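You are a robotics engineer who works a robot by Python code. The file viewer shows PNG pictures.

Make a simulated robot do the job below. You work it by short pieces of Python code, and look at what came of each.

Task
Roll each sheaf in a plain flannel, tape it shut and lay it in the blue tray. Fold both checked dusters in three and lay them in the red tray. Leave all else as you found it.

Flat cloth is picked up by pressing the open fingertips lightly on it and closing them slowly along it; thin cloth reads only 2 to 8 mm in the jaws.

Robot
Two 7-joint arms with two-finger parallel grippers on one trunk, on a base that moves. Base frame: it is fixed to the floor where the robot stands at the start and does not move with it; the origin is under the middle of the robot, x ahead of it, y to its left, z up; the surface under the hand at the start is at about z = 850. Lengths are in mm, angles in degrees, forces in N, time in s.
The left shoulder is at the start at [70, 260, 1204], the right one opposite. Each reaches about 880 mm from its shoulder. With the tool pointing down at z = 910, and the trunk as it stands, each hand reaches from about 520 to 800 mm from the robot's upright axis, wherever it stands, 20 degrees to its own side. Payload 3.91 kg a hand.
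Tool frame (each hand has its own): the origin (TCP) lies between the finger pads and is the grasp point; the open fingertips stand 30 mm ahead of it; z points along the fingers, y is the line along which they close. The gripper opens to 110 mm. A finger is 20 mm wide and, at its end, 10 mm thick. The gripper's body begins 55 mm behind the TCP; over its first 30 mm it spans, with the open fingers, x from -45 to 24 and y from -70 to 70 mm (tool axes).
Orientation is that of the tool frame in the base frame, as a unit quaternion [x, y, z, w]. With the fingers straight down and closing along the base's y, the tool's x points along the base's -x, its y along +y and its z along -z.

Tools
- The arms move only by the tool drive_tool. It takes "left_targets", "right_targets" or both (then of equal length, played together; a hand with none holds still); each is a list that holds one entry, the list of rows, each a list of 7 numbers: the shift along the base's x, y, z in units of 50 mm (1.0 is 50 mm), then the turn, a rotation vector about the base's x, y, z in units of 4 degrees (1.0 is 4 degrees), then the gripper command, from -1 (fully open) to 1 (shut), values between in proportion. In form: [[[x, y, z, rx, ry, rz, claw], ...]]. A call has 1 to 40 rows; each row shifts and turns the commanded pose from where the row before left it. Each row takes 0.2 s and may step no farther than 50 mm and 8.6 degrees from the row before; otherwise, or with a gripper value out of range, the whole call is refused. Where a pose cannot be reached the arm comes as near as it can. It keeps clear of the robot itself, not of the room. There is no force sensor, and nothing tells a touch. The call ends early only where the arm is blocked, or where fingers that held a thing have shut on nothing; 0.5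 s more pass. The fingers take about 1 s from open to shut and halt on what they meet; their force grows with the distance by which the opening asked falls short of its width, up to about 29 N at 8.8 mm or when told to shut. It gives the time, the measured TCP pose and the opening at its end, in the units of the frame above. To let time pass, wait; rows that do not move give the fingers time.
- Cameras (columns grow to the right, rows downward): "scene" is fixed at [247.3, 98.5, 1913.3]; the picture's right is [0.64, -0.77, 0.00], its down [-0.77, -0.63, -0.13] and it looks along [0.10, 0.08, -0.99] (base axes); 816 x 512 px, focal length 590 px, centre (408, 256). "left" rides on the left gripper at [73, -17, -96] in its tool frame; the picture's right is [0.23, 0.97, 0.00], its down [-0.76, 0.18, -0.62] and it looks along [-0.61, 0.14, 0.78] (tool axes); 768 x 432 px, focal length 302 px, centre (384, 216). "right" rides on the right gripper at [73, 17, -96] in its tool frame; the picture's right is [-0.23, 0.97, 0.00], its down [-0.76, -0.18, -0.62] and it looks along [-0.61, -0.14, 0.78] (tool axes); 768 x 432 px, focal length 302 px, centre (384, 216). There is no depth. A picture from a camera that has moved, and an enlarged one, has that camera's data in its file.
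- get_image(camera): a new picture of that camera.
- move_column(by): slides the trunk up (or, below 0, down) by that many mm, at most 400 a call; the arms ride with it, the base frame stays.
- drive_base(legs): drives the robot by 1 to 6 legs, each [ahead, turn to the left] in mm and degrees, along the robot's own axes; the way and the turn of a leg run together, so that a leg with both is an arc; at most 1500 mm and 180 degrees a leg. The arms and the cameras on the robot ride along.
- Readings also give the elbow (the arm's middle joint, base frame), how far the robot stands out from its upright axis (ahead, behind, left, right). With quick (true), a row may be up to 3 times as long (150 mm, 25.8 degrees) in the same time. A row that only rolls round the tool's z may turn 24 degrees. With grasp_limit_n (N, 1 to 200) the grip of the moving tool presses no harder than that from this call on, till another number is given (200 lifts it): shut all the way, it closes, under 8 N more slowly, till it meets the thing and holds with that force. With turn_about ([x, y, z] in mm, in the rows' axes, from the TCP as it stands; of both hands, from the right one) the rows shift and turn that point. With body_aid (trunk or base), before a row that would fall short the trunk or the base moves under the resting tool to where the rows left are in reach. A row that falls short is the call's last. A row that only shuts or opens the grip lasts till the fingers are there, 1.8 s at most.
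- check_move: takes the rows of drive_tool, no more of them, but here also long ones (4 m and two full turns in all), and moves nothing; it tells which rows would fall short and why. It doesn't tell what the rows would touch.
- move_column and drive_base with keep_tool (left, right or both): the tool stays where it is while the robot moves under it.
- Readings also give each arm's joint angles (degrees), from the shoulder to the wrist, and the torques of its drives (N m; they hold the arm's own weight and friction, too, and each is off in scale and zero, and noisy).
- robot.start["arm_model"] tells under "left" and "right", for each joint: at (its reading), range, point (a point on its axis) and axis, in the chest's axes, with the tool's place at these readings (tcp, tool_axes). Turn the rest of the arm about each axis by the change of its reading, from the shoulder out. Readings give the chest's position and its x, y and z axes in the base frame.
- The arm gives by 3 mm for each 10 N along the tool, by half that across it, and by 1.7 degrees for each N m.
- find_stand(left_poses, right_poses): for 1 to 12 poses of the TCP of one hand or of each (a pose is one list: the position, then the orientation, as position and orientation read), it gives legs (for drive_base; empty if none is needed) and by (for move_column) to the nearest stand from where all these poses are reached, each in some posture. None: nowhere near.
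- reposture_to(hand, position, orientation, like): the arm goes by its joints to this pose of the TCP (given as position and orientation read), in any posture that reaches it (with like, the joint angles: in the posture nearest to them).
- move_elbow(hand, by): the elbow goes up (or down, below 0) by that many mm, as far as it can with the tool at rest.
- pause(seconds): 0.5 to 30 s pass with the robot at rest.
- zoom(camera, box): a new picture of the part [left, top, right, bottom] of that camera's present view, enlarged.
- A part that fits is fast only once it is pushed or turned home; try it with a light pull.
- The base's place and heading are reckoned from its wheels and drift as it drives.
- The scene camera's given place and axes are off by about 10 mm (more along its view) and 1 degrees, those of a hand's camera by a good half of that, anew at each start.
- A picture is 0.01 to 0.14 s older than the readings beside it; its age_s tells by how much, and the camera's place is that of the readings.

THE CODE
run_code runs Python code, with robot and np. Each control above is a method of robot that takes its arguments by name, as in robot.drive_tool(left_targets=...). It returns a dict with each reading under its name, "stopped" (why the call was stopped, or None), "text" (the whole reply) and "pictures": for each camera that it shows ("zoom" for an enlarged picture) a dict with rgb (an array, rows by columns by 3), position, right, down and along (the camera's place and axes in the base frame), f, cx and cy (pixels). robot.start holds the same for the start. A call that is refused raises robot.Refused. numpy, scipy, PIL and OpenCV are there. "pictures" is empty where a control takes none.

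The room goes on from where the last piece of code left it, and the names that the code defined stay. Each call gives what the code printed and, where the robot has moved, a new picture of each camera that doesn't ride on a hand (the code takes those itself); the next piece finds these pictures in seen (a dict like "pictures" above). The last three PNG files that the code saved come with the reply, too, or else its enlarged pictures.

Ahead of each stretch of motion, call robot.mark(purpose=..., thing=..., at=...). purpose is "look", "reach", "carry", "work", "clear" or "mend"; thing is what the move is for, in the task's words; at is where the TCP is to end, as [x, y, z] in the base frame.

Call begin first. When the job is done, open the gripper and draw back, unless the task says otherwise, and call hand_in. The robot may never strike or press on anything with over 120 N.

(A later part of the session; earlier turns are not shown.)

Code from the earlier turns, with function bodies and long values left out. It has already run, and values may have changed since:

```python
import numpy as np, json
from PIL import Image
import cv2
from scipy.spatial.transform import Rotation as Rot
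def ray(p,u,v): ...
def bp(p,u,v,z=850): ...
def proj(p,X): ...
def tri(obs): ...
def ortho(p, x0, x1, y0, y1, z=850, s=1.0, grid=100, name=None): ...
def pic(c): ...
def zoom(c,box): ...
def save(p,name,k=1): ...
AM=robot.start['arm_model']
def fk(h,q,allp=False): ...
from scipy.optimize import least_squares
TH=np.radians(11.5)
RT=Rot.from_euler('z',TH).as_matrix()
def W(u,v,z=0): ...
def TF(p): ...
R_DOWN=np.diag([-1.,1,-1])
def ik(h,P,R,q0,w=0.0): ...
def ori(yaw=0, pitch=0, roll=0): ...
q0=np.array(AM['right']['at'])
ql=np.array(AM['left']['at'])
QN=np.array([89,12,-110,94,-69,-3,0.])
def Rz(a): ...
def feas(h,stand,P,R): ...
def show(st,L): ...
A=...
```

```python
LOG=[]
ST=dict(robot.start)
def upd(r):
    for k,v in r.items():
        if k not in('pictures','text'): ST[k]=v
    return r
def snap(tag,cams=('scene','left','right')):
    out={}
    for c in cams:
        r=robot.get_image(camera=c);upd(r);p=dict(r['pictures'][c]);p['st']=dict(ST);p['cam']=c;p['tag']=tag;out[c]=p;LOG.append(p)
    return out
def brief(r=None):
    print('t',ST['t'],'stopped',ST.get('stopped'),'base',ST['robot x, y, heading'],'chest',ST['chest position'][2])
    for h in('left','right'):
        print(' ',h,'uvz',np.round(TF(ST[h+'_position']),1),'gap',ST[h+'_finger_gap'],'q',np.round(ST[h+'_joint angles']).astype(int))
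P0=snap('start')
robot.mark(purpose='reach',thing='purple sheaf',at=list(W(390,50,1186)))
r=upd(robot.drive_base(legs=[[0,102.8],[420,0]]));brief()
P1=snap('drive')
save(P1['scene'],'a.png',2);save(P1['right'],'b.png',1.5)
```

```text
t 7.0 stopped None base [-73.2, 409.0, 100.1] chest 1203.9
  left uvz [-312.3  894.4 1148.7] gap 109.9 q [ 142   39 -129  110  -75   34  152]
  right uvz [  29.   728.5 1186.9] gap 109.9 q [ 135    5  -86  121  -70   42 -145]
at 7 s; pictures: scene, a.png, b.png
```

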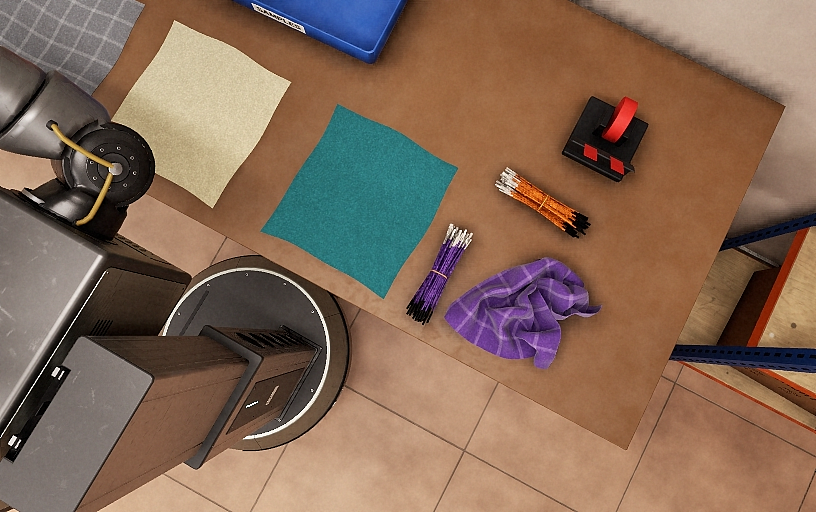

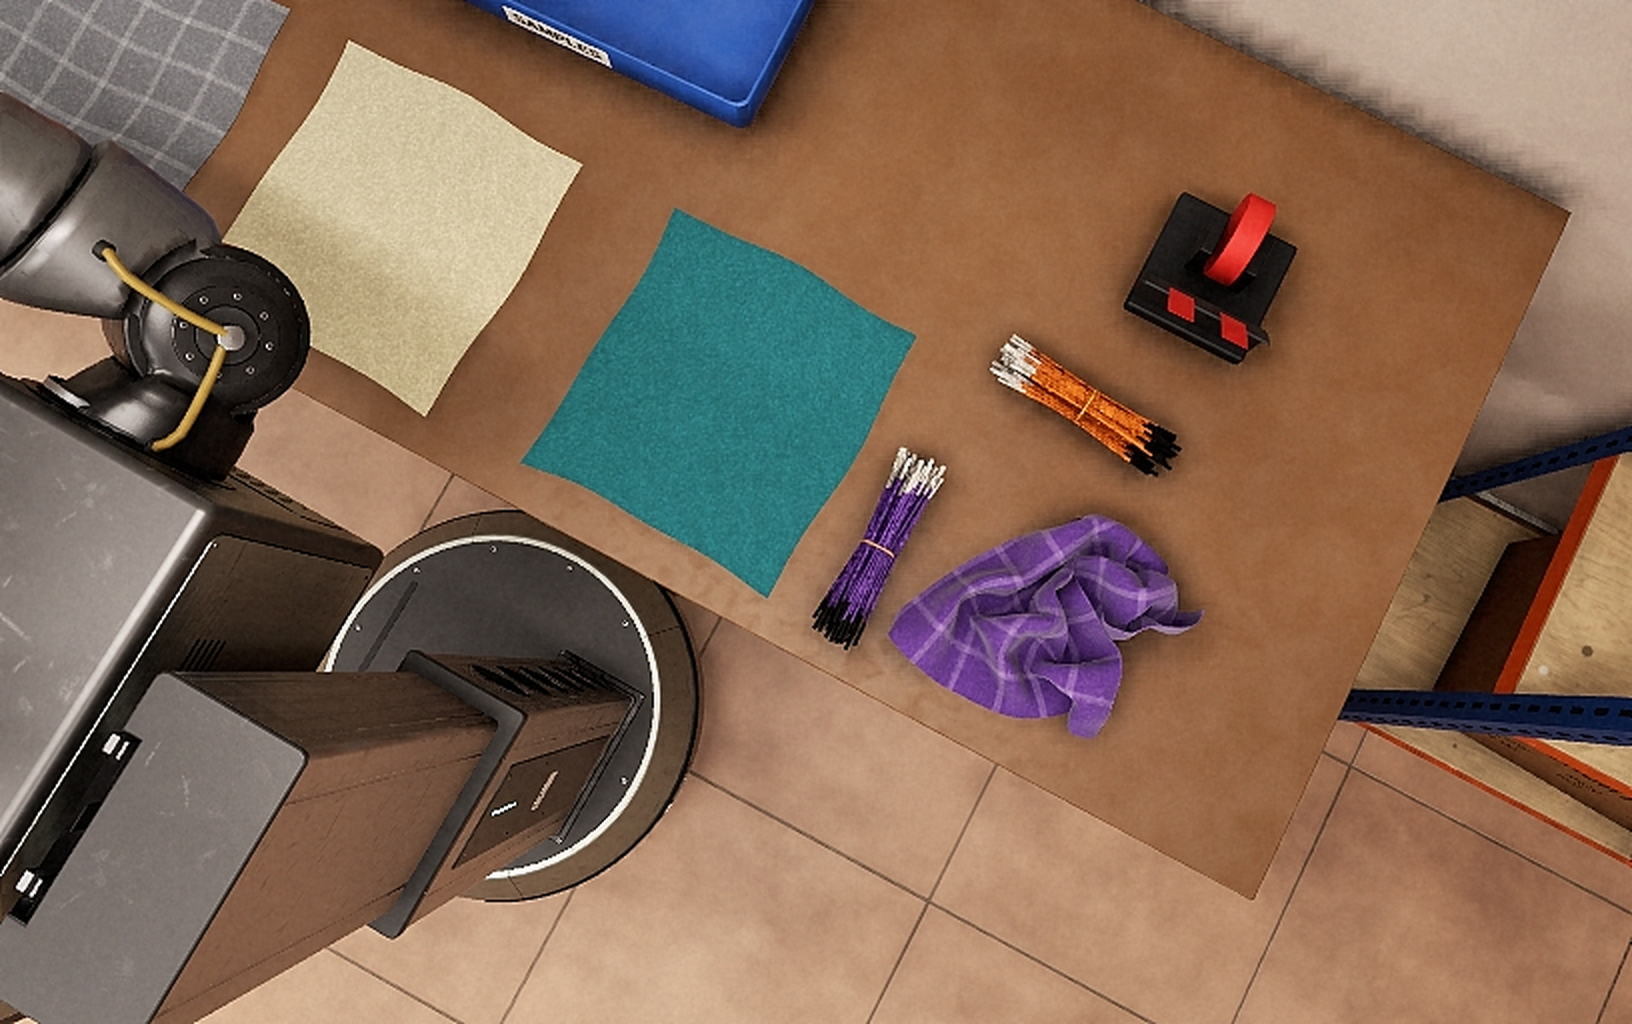

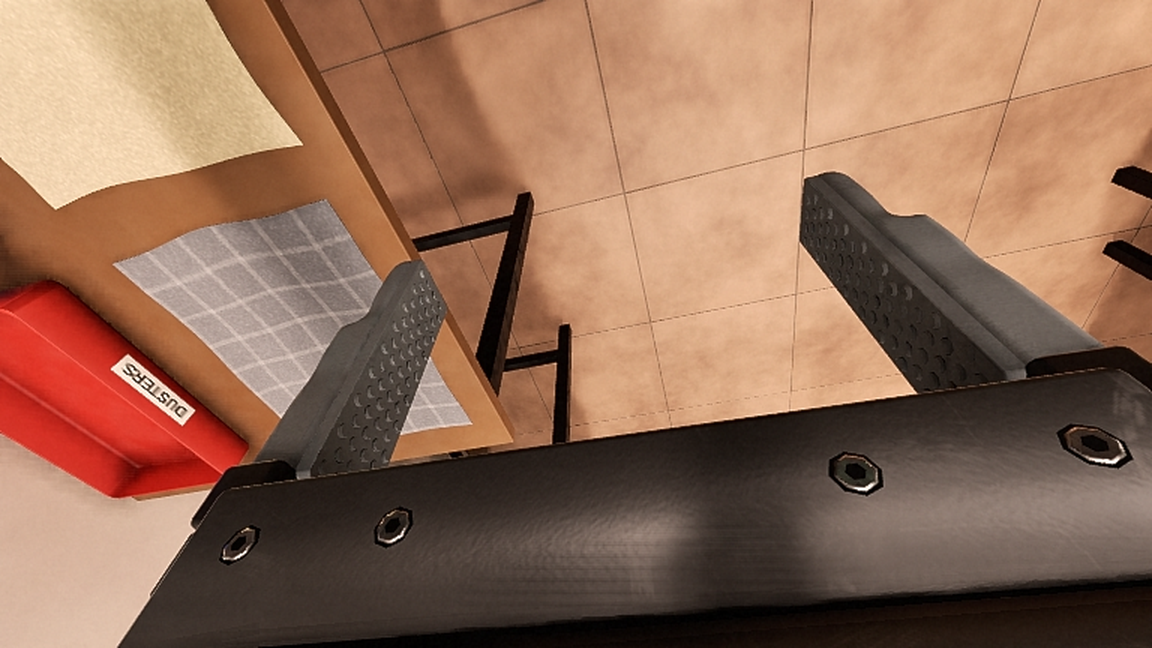

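```python
def ortho(p,u0,u1,v0,v1,z=850,s=1.0,grid=100,name=None):
    H=int((u1-u0)*s);Wd=int((v1-v0)*s)
    us=u1-(np.arange(H)+.5)/s; vs=v1-(np.arange(Wd)+.5)/s
    U,V=np.meshgrid(us,vs,indexing='ij')
    P=np.stack([U,V,np.full_like(U,z)],-1)@RT.T
    uv=proj(p,P).astype(np.float32)
    a=(P-np.array(p['position']))@np.array(p['along'])
    uv[a<1]=-10
    im=cv2.remap(np.ascontiguousarray(p['rgb']),uv[...,0]-.5,uv[...,1]-.5,cv2.INTER_CUBIC)
    if grid:
        ov=im.copy()
        for x in np.arange(np.ceil(u0/grid)*grid,u1,grid):
            r=int((u1-x)*s);cv2.line(ov,(0,r),(Wd,r),(255,255,255),1)
        for y in np.arange(np.ceil(v0/grid)*grid,v1,grid):
            c=int((v1-y)*s);cv2.line(ov,(c,0),(c,H),(255,255,255),1)
        im=cv2.addWeighted(im,.7,ov,.3,0)
        for x in np.arange(np.ceil(u0/grid)*grid,u1,grid):
            r=int((u1-x)*s);cv2.putText(im,f'{x:.0f}',(2,r-2),0,.45,(255,255,0),1)
        for y in np.arange(np.ceil(v0/grid)*grid,v1,grid):
            c=int((v1-y)*s);cv2.putText(im,f'{y:.0f}',(c+2,12),0,.45,(255,255,0),1)
    if name: Image.fromarray(im).save(name)
    return im
ortho(P1['scene'],200,1000,-420,1100,s=1.05,name='a.png')
ortho(P1['right'],100,1100,500,1600,s=1.0,name='b.png')
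ZD=zoom('scene',(435,245,615,375));save(ZD,'c.png',1.5)
ZT0=zoom('scene',(250,95,470,305));ZC0=zoom('scene',(100,10,300,215));ZS0=zoom('scene',(390,150,620,340));ZTape0=zoom('scene',(545,80,675,200))
print({k:v for k,v in ZD.items() if k!='rgb'},ZD['rgb'].shape)
```

```text
{'position': array([ 247.3,   98.5, 1913.3]), 'right': array([ 0.6358, -0.7719,  0.    ]), 'down': array([-0.7655, -0.6305, -0.1286]), 'along': array([ 0.0993,  0.0818, -0.9917]), 'f': 2323.0, 'cx': -52.8, 'cy': 43.3, 'age_s': 0.037} (512, 816, 3)
at 7 s; pictures: a.png, b.png, c.png
```

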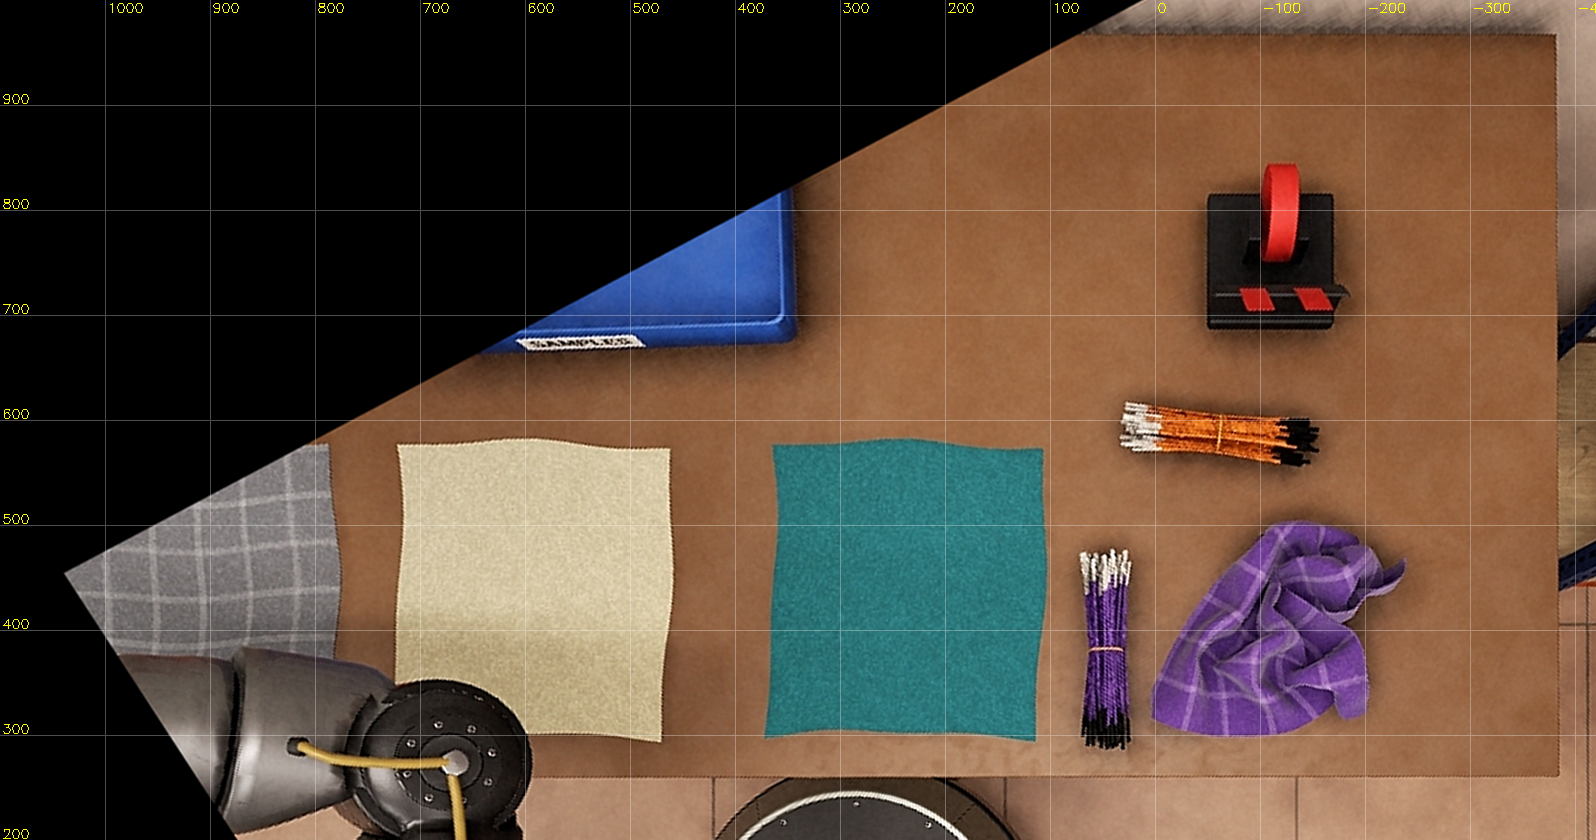

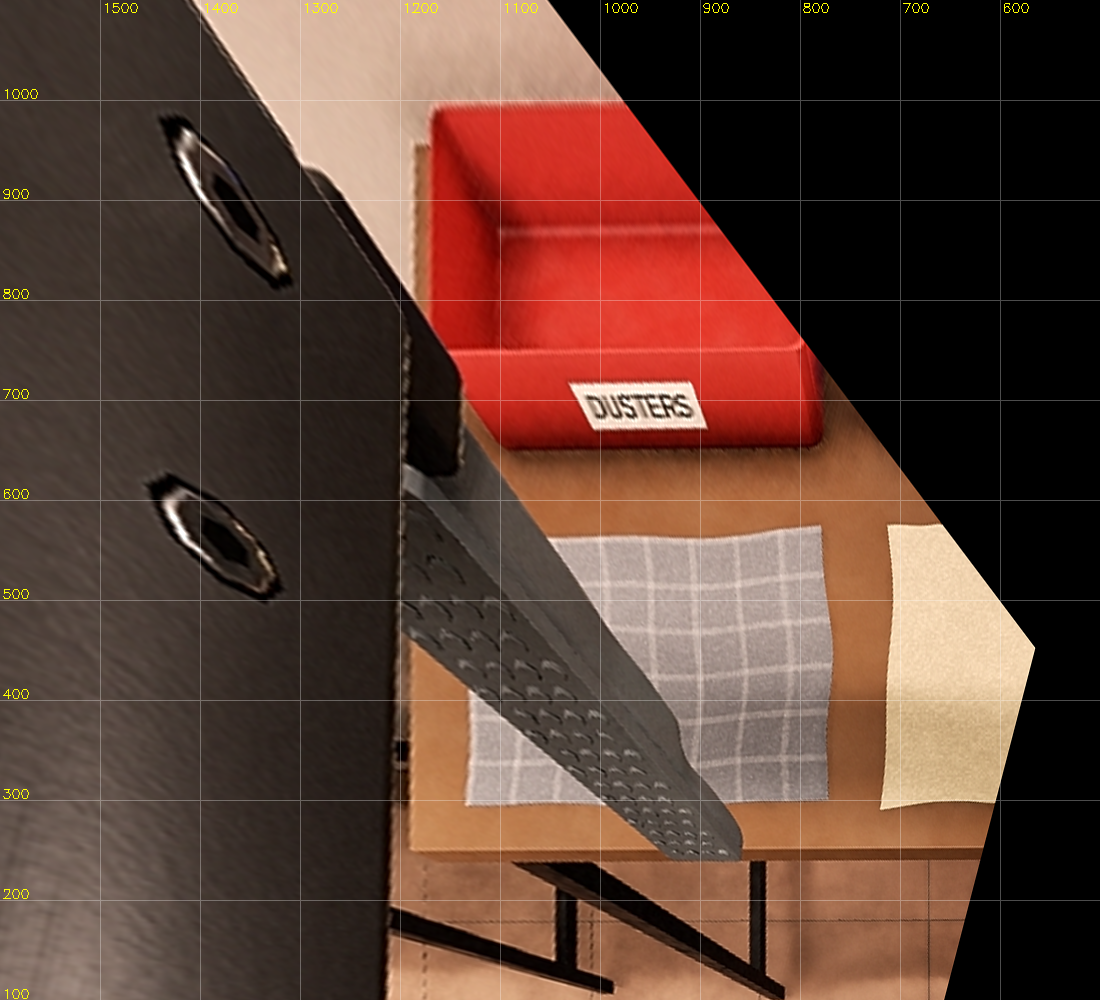

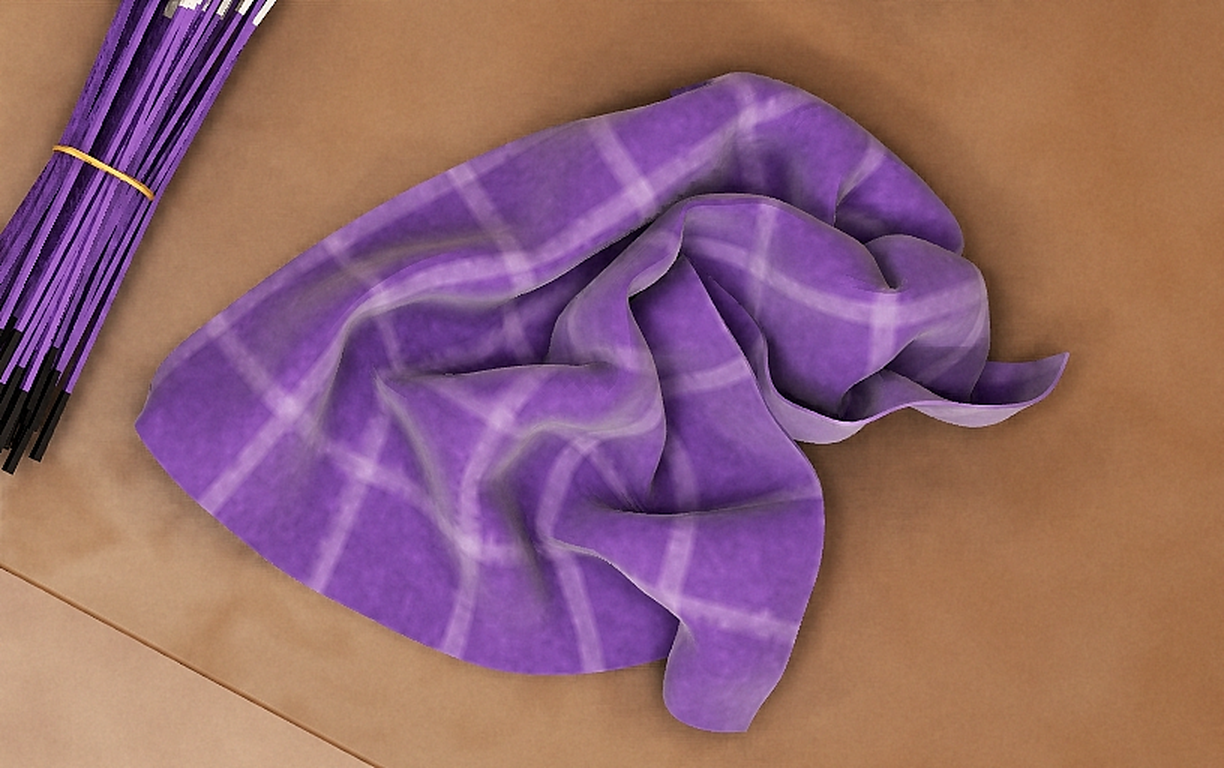

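```python
robot.mark(purpose='reach',thing='purple sheaf',at=list(W(390,50,1186)))
r=upd(robot.drive_base(legs=[[0,-107.5]]));brief()
P2=snap('face')
save(P2['left'],'a.png',1.5);save(P2['right'],'b.png',1.5)
```

```text
t 12.0 stopped None base [-74.5, 407.4, -7.6] chest 1203.8
  left uvz [ 567.4  571.7 1147.3] gap 109.9 q [ 142   39 -129  110  -75   34  152]
  right uvz [ 304.4  298.4 1186.3] gap 109.9 q [ 135    5  -86  121  -70   42 -145]
at 12 s; pictures: scene, a.png, b.png
```

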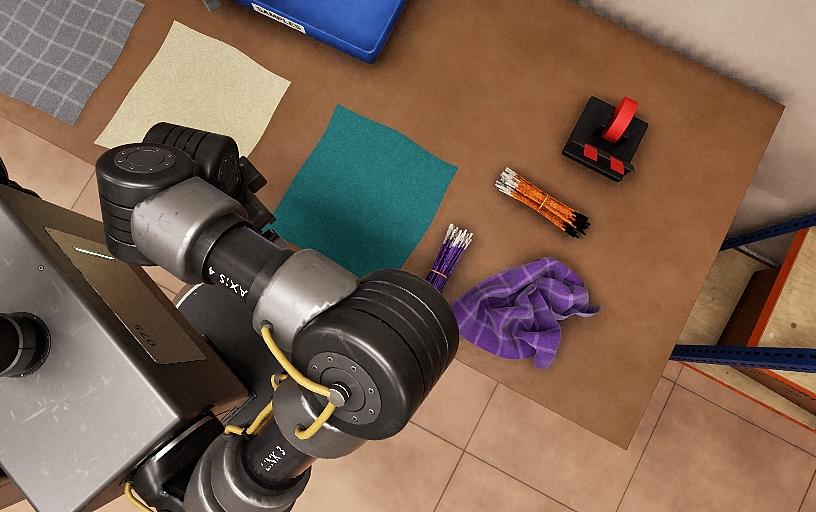

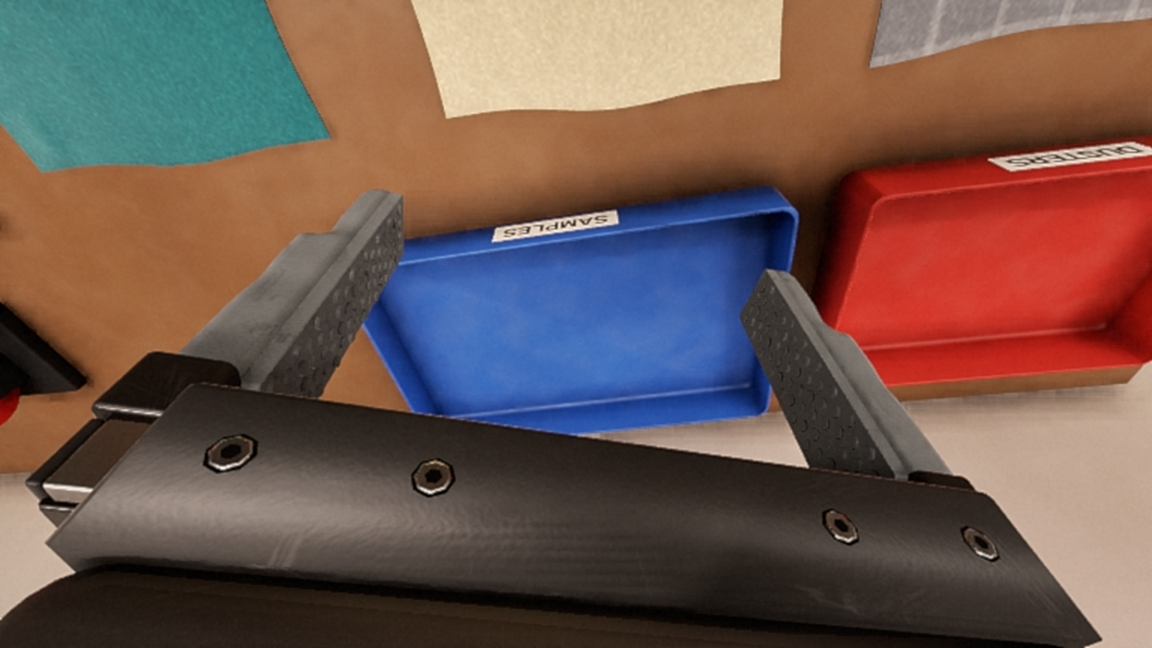

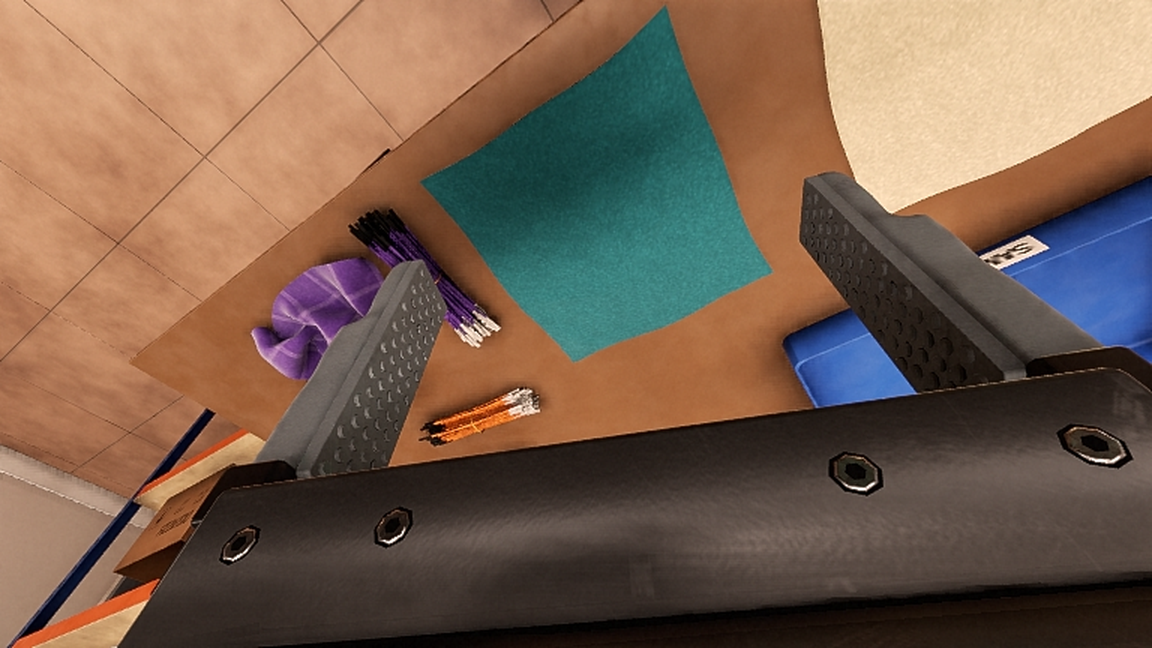

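```python
from scipy.spatial.transform import Slerp
from scipy.interpolate import PchipInterpolator
def cur(h):
    return TF(ST[h+'_position']),RT.T@Rot.from_quat(ST[h+'_orientation']).as_matrix()
GAP={'left':110.,'right':110.}   # opening last asked
CMD={}
def g2c(g): return float(np.clip(1-2*g/110.,-1,1))
def sample(h,wps,n=None,step=40,astep=8.0,start=None,smooth=True):
    """wps: list of (pos,R or None,gap or None). returns list of (pos,R,gap)"""
    p0,R0=start if start is not None else cur(h)
    P=[np.array(p0,float)];Rs=[R0];G=[GAP[h]]
    for w in wps:
        P.append(np.array(w[0],float) if w[0] is not None else P[-1]);Rs.append(w[1] if len(w)>1 and w[1] is not None else Rs[-1]);G.append(w[2] if len(w)>2 and w[2] is not None else G[-1])
    P=np.array(P);rr=Rot.from_matrix(np.array(Rs))
    d=[max(np.linalg.norm(P[i+1]-P[i])/step,np.degrees((rr[i+1]*rr[i].inv()).magnitude())/astep,0.05) for i in range(len(P)-1)]
    T=np.r_[0,np.cumsum(d)]
    f=PchipInterpolator(T,P) if smooth and len(P)>2 else (lambda t:np.stack([np.interp(t,T,P[:,k]) for k in range(3)],-1))
    sl=Slerp(T,rr)
    N=n or max(1,int(np.ceil(T[-1]-1e-6)))
    while True:
        t=np.linspace(0,T[-1],N+1);pp=f(t)
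        if np.linalg.norm(np.diff(pp,axis=0),axis=1).max()<49 or n: break
        N+=1
    return [(pp[i],sl(t[i]).as_matrix(),float(np.interp(t[i],T,G))) for i in range(N+1)]
def rows_of(S):
    rows=[]
    for a,b in zip(S[:-1],S[1:]):
        dp=RT@(b[0]-a[0])/50;dr=RT@Rot.from_matrix(b[1]@a[1].T).as_rotvec(degrees=True)/4
        rows.append([float(x) for x in np.r_[dp,dr,g2c(b[2])]])
    return rows
def plan(left=None,right=None,n=None,cmd=False,**kw):
    w={'left':left,'right':right};w={h:x for h,x in w.items() if x is not None}
    st=lambda h:(CMD[h] if cmd and h in CMD else None)
    S={h:sample(h,x,n=n,start=st(h),**kw) for h,x in w.items()}
    N=max(len(s) for s in S.values())-1
    return {h:sample(h,x,n=N,start=st(h),**kw) for h,x in w.items()}
def chk(S):
    r=robot.check_move(**{h+'_targets':[rows_of(s)[:40]] for h,s in S.items()});return r['text']
def run(S,check=True,quiet=False,**kw):
    N=max(len(s) for s in S.values())-1
    if check:
        t=chk(S)
        if 'every row is in reach' not in t or 'short' in t:
            print('NOT RUN:',t);raise RuntimeError('out of reach')
    for i in range(0,N,40):
        r=upd(robot.drive_tool(**{h+'_targets':[rows_of(s)[i:i+40]] for h,s in S.items()},**kw))
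        if r['stopped']:break
    for h,s in S.items():
        GAP[h]=s[-1][2];CMD[h]=(s[-1][0],s[-1][1])
        p,R=cur(h)
        if not quiet:print(h,'rows',N,'at',np.round(p,1),'err',np.round(p-s[-1][0],1),np.round(Rot.from_matrix(R@s[-1][1].T).as_rotvec(degrees=True),1),'gap',ST[h+'_finger_gap'],'q',np.round(ST[h+'_joint angles']).astype(int))
    if r['stopped']:print('STOPPED',r['stopped'])
    return r
def mark(purpose,thing,p): robot.mark(purpose=purpose,thing=thing,at=[float(x) for x in W(*p)])
S=plan(right=[((360,130,1130),ori(260)),((383,47,990),ori(180),75)],left=[((545,500,1110),ori(260)),((528,420,1050),ori(180),60)])
print(len(S['left']),chk(S))
mark('reach','purple sheaf',(383,47,990))
run(S)
P3=snap('pre')
save(P3['left'],'a.png',1.5);save(P3['right'],'b.png',1.5)
```

```text
22 every row is in reach
left rows 21 at [ 527.8  419.8 1049.8] err [-0.2 -0.2 -0.2] [ 0.2 -0.3 -0. ] gap 60.0 q [ 128   20 -127  113  -56   25   18]
right rows 21 at [383.3  46.3 990. ] err [ 0.3 -0.7 -0. ] [ 0.1 -0.1 -0. ] gap 74.9 q [ 114   32 -116  117  -70   12  -26]
at 17 s; pictures: scene, a.png, b.png
```

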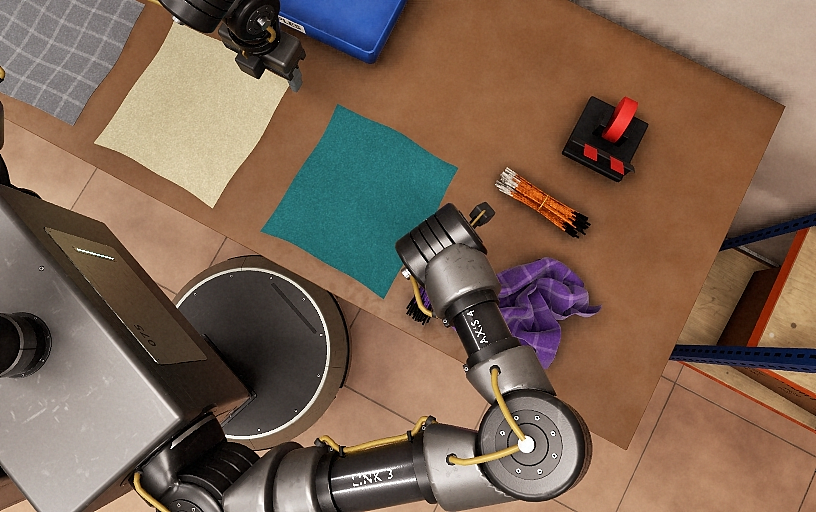

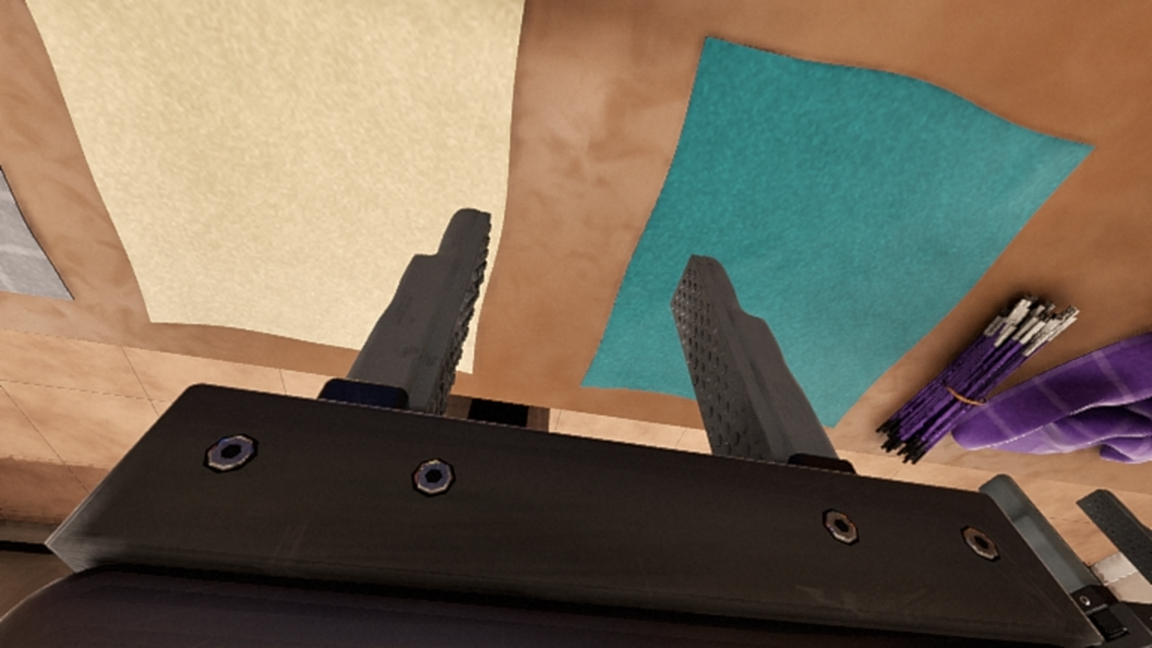

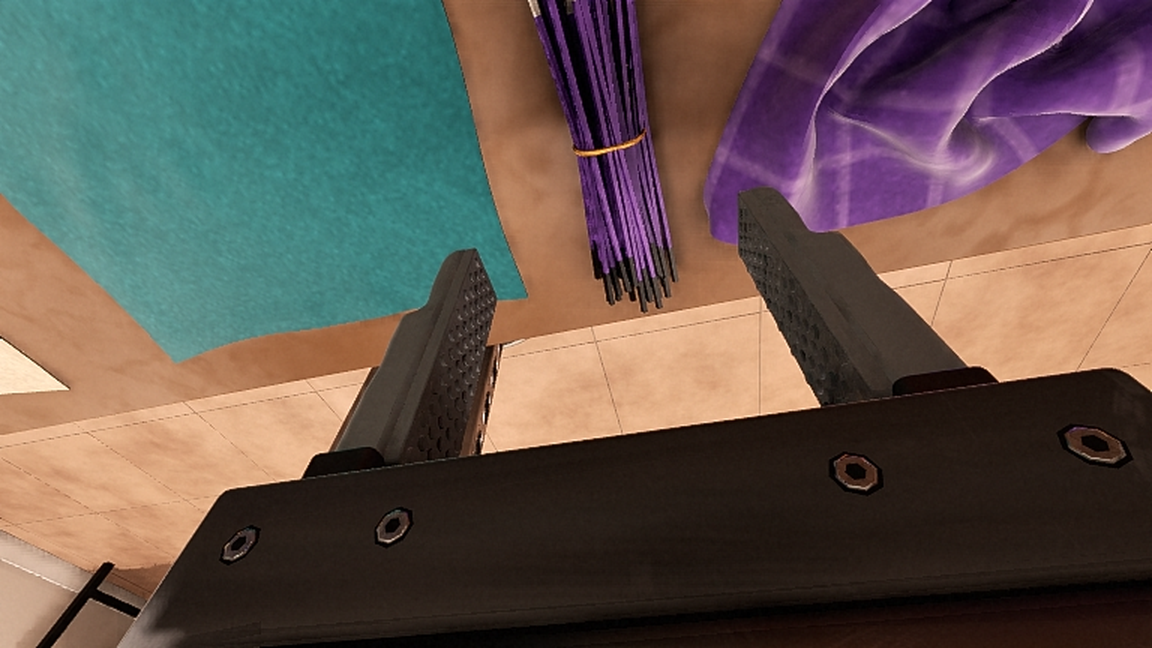

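```python
OBS=[]
def refine(p,u,v,w=4):
    g=cv2.cvtColor(p['rgb'],cv2.COLOR_RGB2LAB).astype(np.float32)
    x,y=int(round(u)),int(round(v));pt=g[max(0,y-7):y+8,max(0,x-7):x+8].reshape(-1,3)
    e=np.linalg.svd(pt-pt.mean(0),full_matrices=False)[2][0]
    im=cv2.GaussianBlur((g@e).astype(np.float32),(0,0),.6)
    c=cv2.cornerSubPix(im,np.array([[[u-.5,v-.5]]],np.float32),(w,w),(-1,-1),(3,40,.01))[0,0]+.5
    return c if np.hypot(c[0]-u,c[1]-v)<1.6 else np.array([u,v])
def add(p,stand,k,**d):
    for n,(u,v) in d.items():
        c=refine(p,u/k,v/k);OBS.append((p,stand,n,c[0],c[1]))
add(P3['left'],2,1.5,TFL=(706,37),TFR=(1095,147),TNL=(581,386),TNR=(836,428),CNR=(474,374),CNL=(150,321),GNR=(75,301))
add(P3['right'],2,1.5,TNR=(527,297),TNL=(176,364),CNR=(70,389))
add(P2['left'],2,1.5,TFR=(42,172),TFL=(331,138),CFR=(446,118),CFL=(780,78),GFR=(869,68))
add(P2['right'],2,1.5,TNL=(666,6),TNR=(421,182),TFR=(575,362),TFL=(773,272),TAB=(130,361))
add(P1['right'],1,1.5,CNL=(303,145),CFL=(57,209),GNR=(327,199),GFR=(112,264))
add(P0['left'],0,2,TFR=(567,187),TFL=(986,198),CFR=(1142,196))
add(P0['right'],0,2,TAB=(361,234))
add(P1['scene'],-1,2,TFL=(675,208),TFR=(916,337),TNL=(521,463),TNR=(768,598),CFL=(348,40),CFR=(583,164),CNR=(428,416),GFR=(290,8),TAB=(1254,899))
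add(P3['scene'],-1,1,CNL=(94.5,143.5),GNR=(74.5,125.5))
def toolpose(p):
    h=p['cam'];return np.array(p['st'][h+'_position']),Rot.from_quat(p['st'][h+'_orientation']).as_matrix()
for h in('left','right'):
    p=P3[h];z=zoom(h,(280,100,560,260));P,R=toolpose(p);g=ST[h+'_finger_gap']/2
    im=cv2.resize(z['rgb'],None,fx=2,fy=2,interpolation=cv2.INTER_CUBIC)
    for x in(-10,10):
        for y in(-g,g,-g-10,g+10):
            uv=proj(z,P+R@[x,y,30])*2;cv2.circle(im,tuple(np.round(uv).astype(int)),3,(255,0,0),-1)
    save(im,h+'.png');globals()['ZF_'+h]=dict(z,st=dict(ST),cam=h)
```

```text
at 17 s; pictures: left.png, right.png
```

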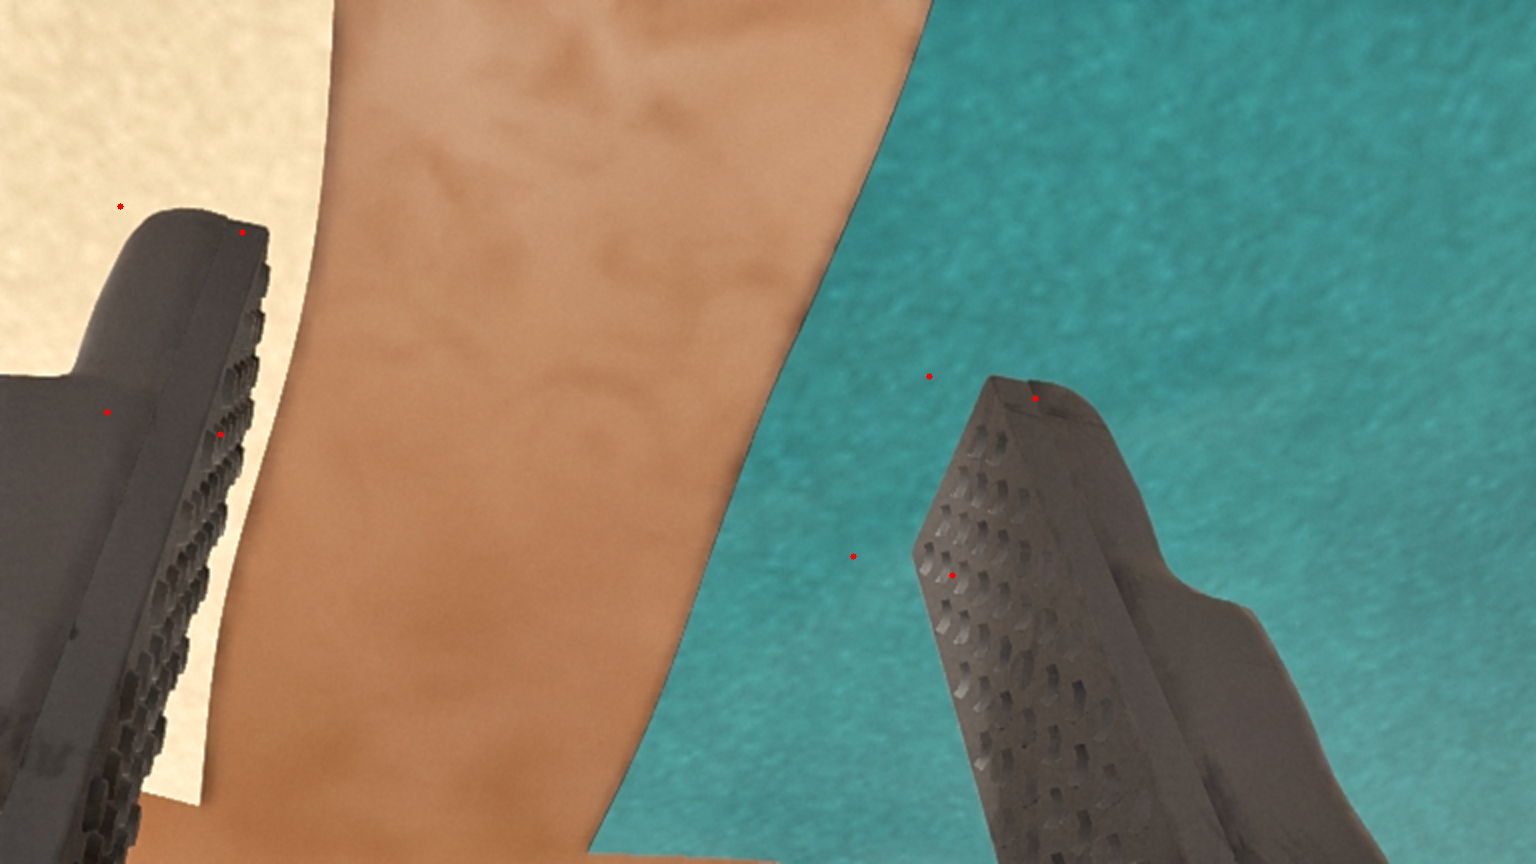

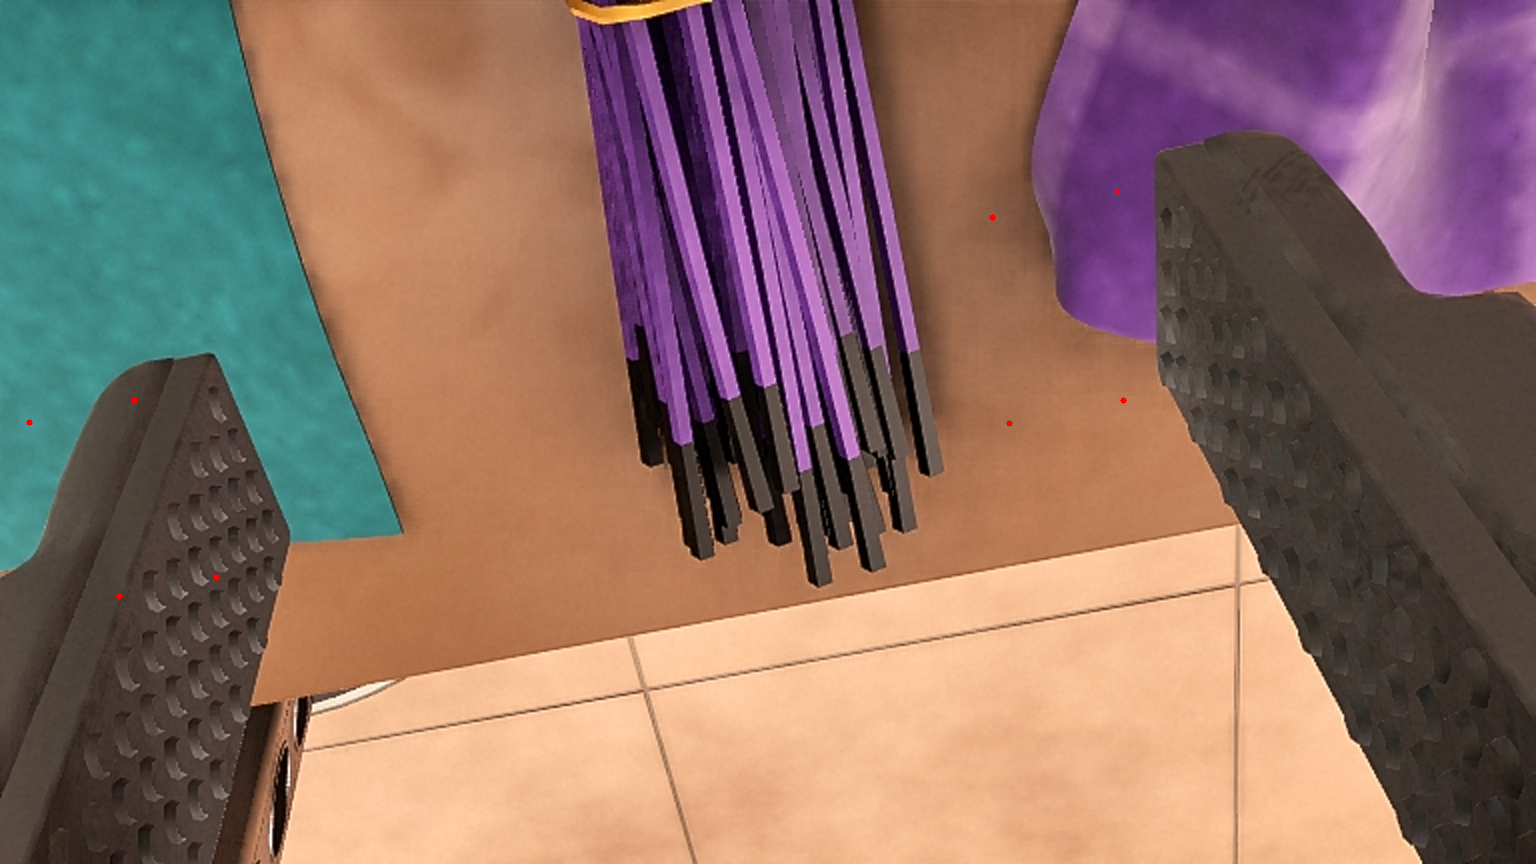

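```python
FO=[(ZF_left,(1,-1),269/2,227/2),(ZF_left,(1,1),990/2,376/2),(ZF_left,(-1,1),912/2,552/2),
(ZF_right,(1,-1),212/2,353/2),(ZF_right,(-1,-1),290/2,535/2),(ZF_right,(1,1),1156/2,155/2),(ZF_right,(-1,1),1160/2,380/2),
(P0['left'],(1,-1),269,130),(P0['left'],(-1,-1),268.5,169),(P0['left'],(1,1),510.5,180),(P0['left'],(-1,1),493.5,211.5),
(P0['right'],(1,-1),282,173),(P0['right'],(-1,-1),298.5,204),(P0['right'],(1,1),536,118.5),(P0['right'],(-1,1),533,161)]
def corr(p,x6,drift=None):
    # x6: shift (camera axes) and turn (deg, camera axes)
    A=np.array([p['right'],p['down'],p['along']],float).T
    U,_,Vt=np.linalg.svd(A);A=U@Vt
    pos=np.array(p['position'])+A@x6[:3];A=A@Rot.from_rotvec(x6[3:],degrees=True).as_matrix()
    if drift is not None:
        c=np.r_[p['st']['robot x, y, heading'][:2],0];Rd=Rz(drift[2]);pos=c+Rd@(pos-c)+[drift[0],drift[1],0];A=Rd@A
    return dict(p,position=pos,right=A[:,0],down=A[:,1],along=A[:,2])
def bundle():
    names=sorted({o[2] for o in OBS});init={}
    for p,s,n,u,v in OBS: init.setdefault(n,bp(p,u,v)[:2])
    x0=np.r_[np.zeros(18),np.zeros(6),850,10,0,30,np.concatenate([init[n] for n in names])]
    def un(x): return {'left':x[:6],'right':x[6:12],'scene':x[12:18]},{0:x[18:21],1:x[21:24]},x[24],x[25:28],{n:x[28+2*i:30+2*i] for i,n in enumerate(names)}
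    def res(x):
        C,D,z,F,pts=un(x);r=[]
        for p,s,n,u,v in OBS:
            q=corr(p,C[p['cam']],D.get(s));r+=list((proj(q,np.r_[pts[n],z+(0 if n=='TAB' else 1.2)])-[u,v])/.6)
        for p,(sx,sy),u,v in FO:
            q=corr(p,C[p['cam']]);P,R=toolpose(p);g=p['st'][p['cam']+'_finger_gap']/2
            r+=list((proj(q,P+R@[sx*F[0],sy*(g+F[1]),F[2]])-[u,v])/(p['f']/302*.8))
        for h in('left','right'): r+=list(C[h][:3]/4)+list(C[h][3:]/.6)
        r+=list(C['scene'][:3]/12)+list(C['scene'][3:]/1.2)+list(D[0]/[10,10,2])+list(D[1]/[3,3,1.5])+[(z-850)/10,(F[0]-9.5)/1,F[1]/.6,(F[2]-30)/.5]
        return np.array(r)
    s=least_squares(res,x0,loss='soft_l1');cov=np.linalg.inv(s.jac.T@s.jac)
    return un(s.x),s.fun,np.sqrt(np.diag(cov))
(CAL,DR,ZT,FF,PTS),f,sd=bundle()
np.set_printoptions(suppress=True,linewidth=170,precision=2)
print(CAL,DR,ZT,sd[24],FF);print(sd[:24])
for n in PTS:print(n,TF(np.r_[PTS[n],0])[:2].round(1))
print(f[:2*len(OBS)].round(1));print(f[2*len(OBS):].round(1))
```

```text
{'left': array([-2.93, -0.46,  2.08, -0.06, -0.2 ,  0.39]), 'right': array([-8.67,  1.52,  6.16, -0.56, -0.37, -0.07]), 'scene': array([  4.98,   4.47, -14.24,   0.45,   0.24,  -0.45])} {0: array([ 5.98, -2.38,  0.13]), 1: array([0.97, 0.07, 0.78])} 850.5365780709119 1.4016813692628947 [ 9.79  1.39 29.96]
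[0.33 0.48 1.22 0.15 0.08 0.09 0.32 0.52 1.26 0.15 0.08 0.09 5.18 5.92 2.3  0.3  0.26 0.1  0.89 1.14 0.1  1.9  1.63 0.21]
CFL [583.  724.5]
CFR [581.2 461.6]
CNL [298.8 728.5]
CNR [297.7 466.3]
GFR [582.9 790.9]
GNR [309.  780.1]
TAB [ 270.8 -398.4]
TFL [585.2 362.7]
TFR [583.4 100.7]
TNL [301.9 368. ]
TNR [300.5 106.5]
[ 0.3 -0.3  0.1  0.3  0.1  0.7 -2.5  0.   0.8 -0.  -0.2  0.6 -0.3  0.3  0.9 -0.6  0.   0.5 -0.4 -0.3  0.2 -0.1  0.9 -0.9 -0.1 -0.1  0.   0.1 -0.2 -0.2  0.5  0.7  0.4
  0.   0.5 -0.  -0.2 -0.3 -0.7 -0.1 -0.4 -0.1  0.5 -0.5 -0.3  0.4  0.2  0.1  0.1  0.1 -0.4  0.   0.1 -0.1  0.1 -0.1 -0.2  0.3  0.4  0.5 -0.2  0.1 -0.2  0.   0.3 -0.3
  0.2 -0.4 -1.7  0.7  0.2 -0.5  0.2 -0.6 -0.2 -0.2  0.5  0.7]
[-2.3  1.  -0.8  0.6 -0.8  1.2  0.4  1.9  0.4  1.9  0.1  1.1 -0.2 -1.3  0.2 -0.6  1.5 -0.1  1.4 -1.2  0.1 -1.  -0.8 -1.  -0.1  1.3 -0.  -0.6 -0.6 -1.6 -0.7 -0.1  0.5
 -0.1 -0.3  0.7 -2.2  0.4  1.5 -0.9 -0.6 -0.1  0.4  0.4 -1.2  0.4  0.2 -0.4  0.6 -0.2  0.1  0.3  0.   0.5  0.1  0.3  2.3 -0.1]
at 17 s; pictures: none, as the robot has not moved
```

```python
def cal(p,cam=None):
    if p.get('cal'):return p
    return dict(corr(p,CAL[cam or p['cam']]),cal=True)
def look(tag,cams=('scene','left','right')):
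    return {c:cal(p) for c,p in snap(tag,cams).items()}
def zm(c,box): return cal(dict(zoom(c,box),cam=c,st=dict(ST)))
def bt(p,u,v,z=851.5,k=1): return TF(bp(p,u/k,v/k,z)).round(1)
def trit(obs):
    X,e=tri(obs);return TF(X).round(1),e
ZS=cal(ZS0,'scene');pr=cal(P3['right']);pl=cal(P3['left'])
print('band top',trit([(ZS,230,332),(pr,610/1.5,150/1.5),(pl,966/1.5,401/1.5)]))
for z in(868,872):
    print(z,'band ends',bt(pr,574,151,z,1.5),bt(pr,647,134,z,1.5),bt(ZS,207,323,z),bt(ZS,253,345,z))
    print('ends',bt(ZS,291,214,z),bt(ZS,175,454,z),'orange',bt(ZS,402,80,z),bt(ZS,617,210,z),bt(ZS,524,121,z),bt(ZS,500,161,z))
a=ortho(ZS,260,640,-200,130,z=870,s=2.2,grid=50);b=ortho(pr,260,640,-200,130,z=870,s=2.2,grid=50)
save(np.hstack([a,b]),'a.png')
```

```text
band top (array([385.5,  41.2, 876.3]), [array([-2.7,  2.1]), array([-0.6,  0.3]), array([ 2.2, -0.8])])
868 band ends [386.2  57.1 868. ] [386.   23.3 868. ] [386.6  56.7 868. ] [388.2  22.6 868. ]
ends [479.2  41.6 868. ] [299.4  34.2 868. ] orange [598.1  18.  868. ] [ 587.  -151.6  868. ] [612.2 -68.4 868. ] [579.4 -66.5 868. ]
872 band ends [387.5  56.8 872. ] [387.3  23.5 872. ] [386.1  56.6 872. ] [387.7  22.7 872. ]
ends [478.4  41.6 872. ] [299.3  34.2 872. ] orange [596.8  18.1 872. ] [ 585.7 -150.8  872. ] [610.9 -68.  872. ] [578.2 -66.1 872. ]
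at 17 s; pictures: a.png
```

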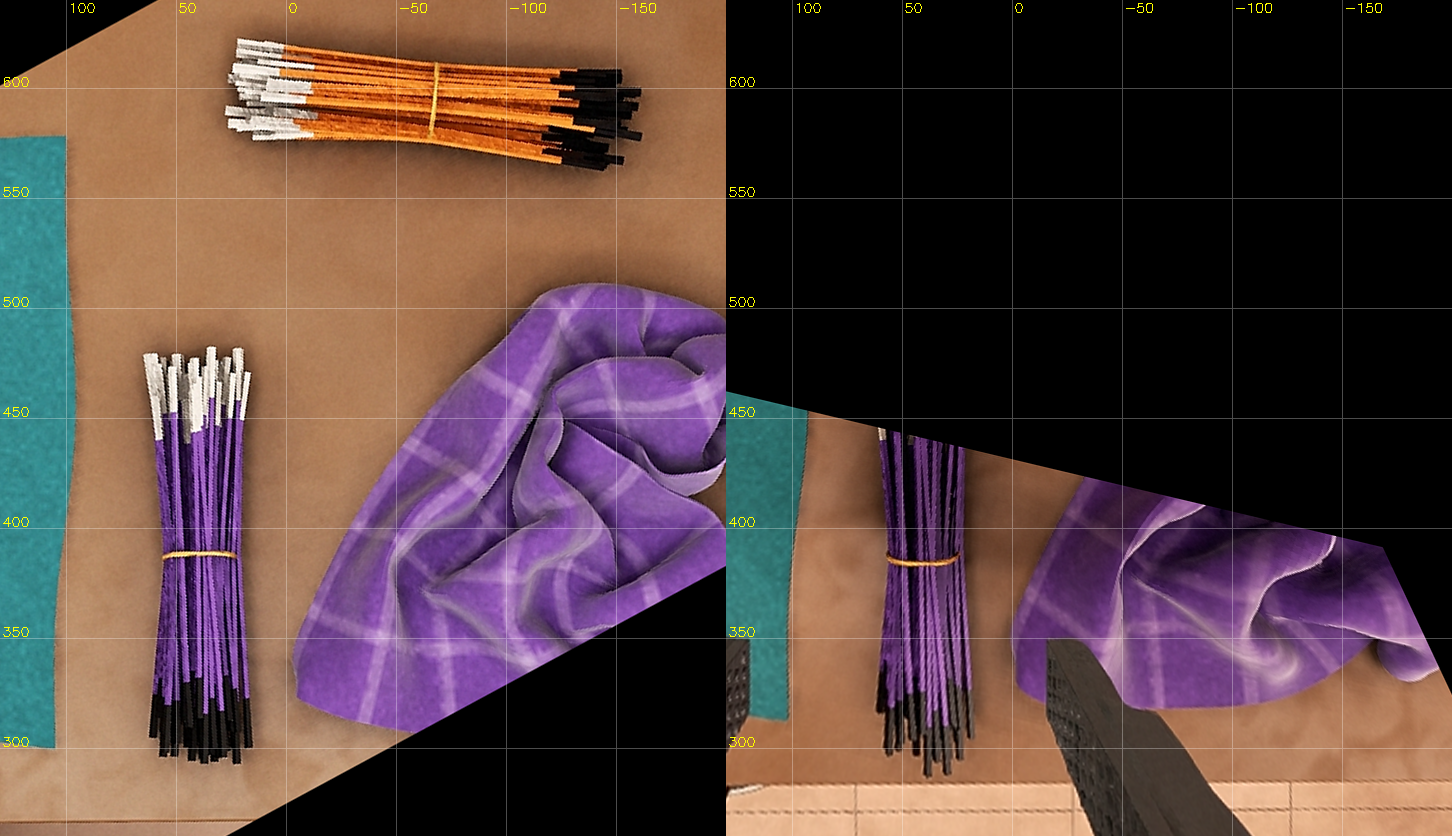

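```python
mark('reach','purple sheaf',(387,40,887))
run(plan(right=[((387,40,930),ori(180),58),((387,40,887),ori(180),56)],step=28))
def grip(h,g,limit=None,rows=1):
    hs=[h] if isinstance(h,str) else h
    kw={} if limit is None else {'grasp_limit_n':limit}
    r=upd(robot.drive_tool(**{x+'_targets':[[[0,0,0,0,0,0,g2c(g)]]*rows] for x in hs},**kw))
    for x in hs:GAP[x]=g
    print('gap',[ST[x+'_finger_gap'] for x in hs],r['stopped']);return r
A=look('g0',('right',))
grip('right',0,10)
B=look('g1',('right','left'))
save(np.vstack([A['right']['rgb'],B['right']['rgb']]),'a.png',1.3);print(cur('right')[0],ST['right_joint torques'])
```

```text
right rows 4 at [386.8  40.3 886.6] err [-0.2  0.3 -0.4] [ 0.   0.1 -0. ] gap 56.9 q [ 102   30 -120  112  -64    1  -30]
gap [48.0] None
[387.07  40.14 886.4 ] [20.82, -0.06, 6.98, -0.59, 0.06, -0.08, -0.1]
at 19 s; pictures: scene, a.png
```

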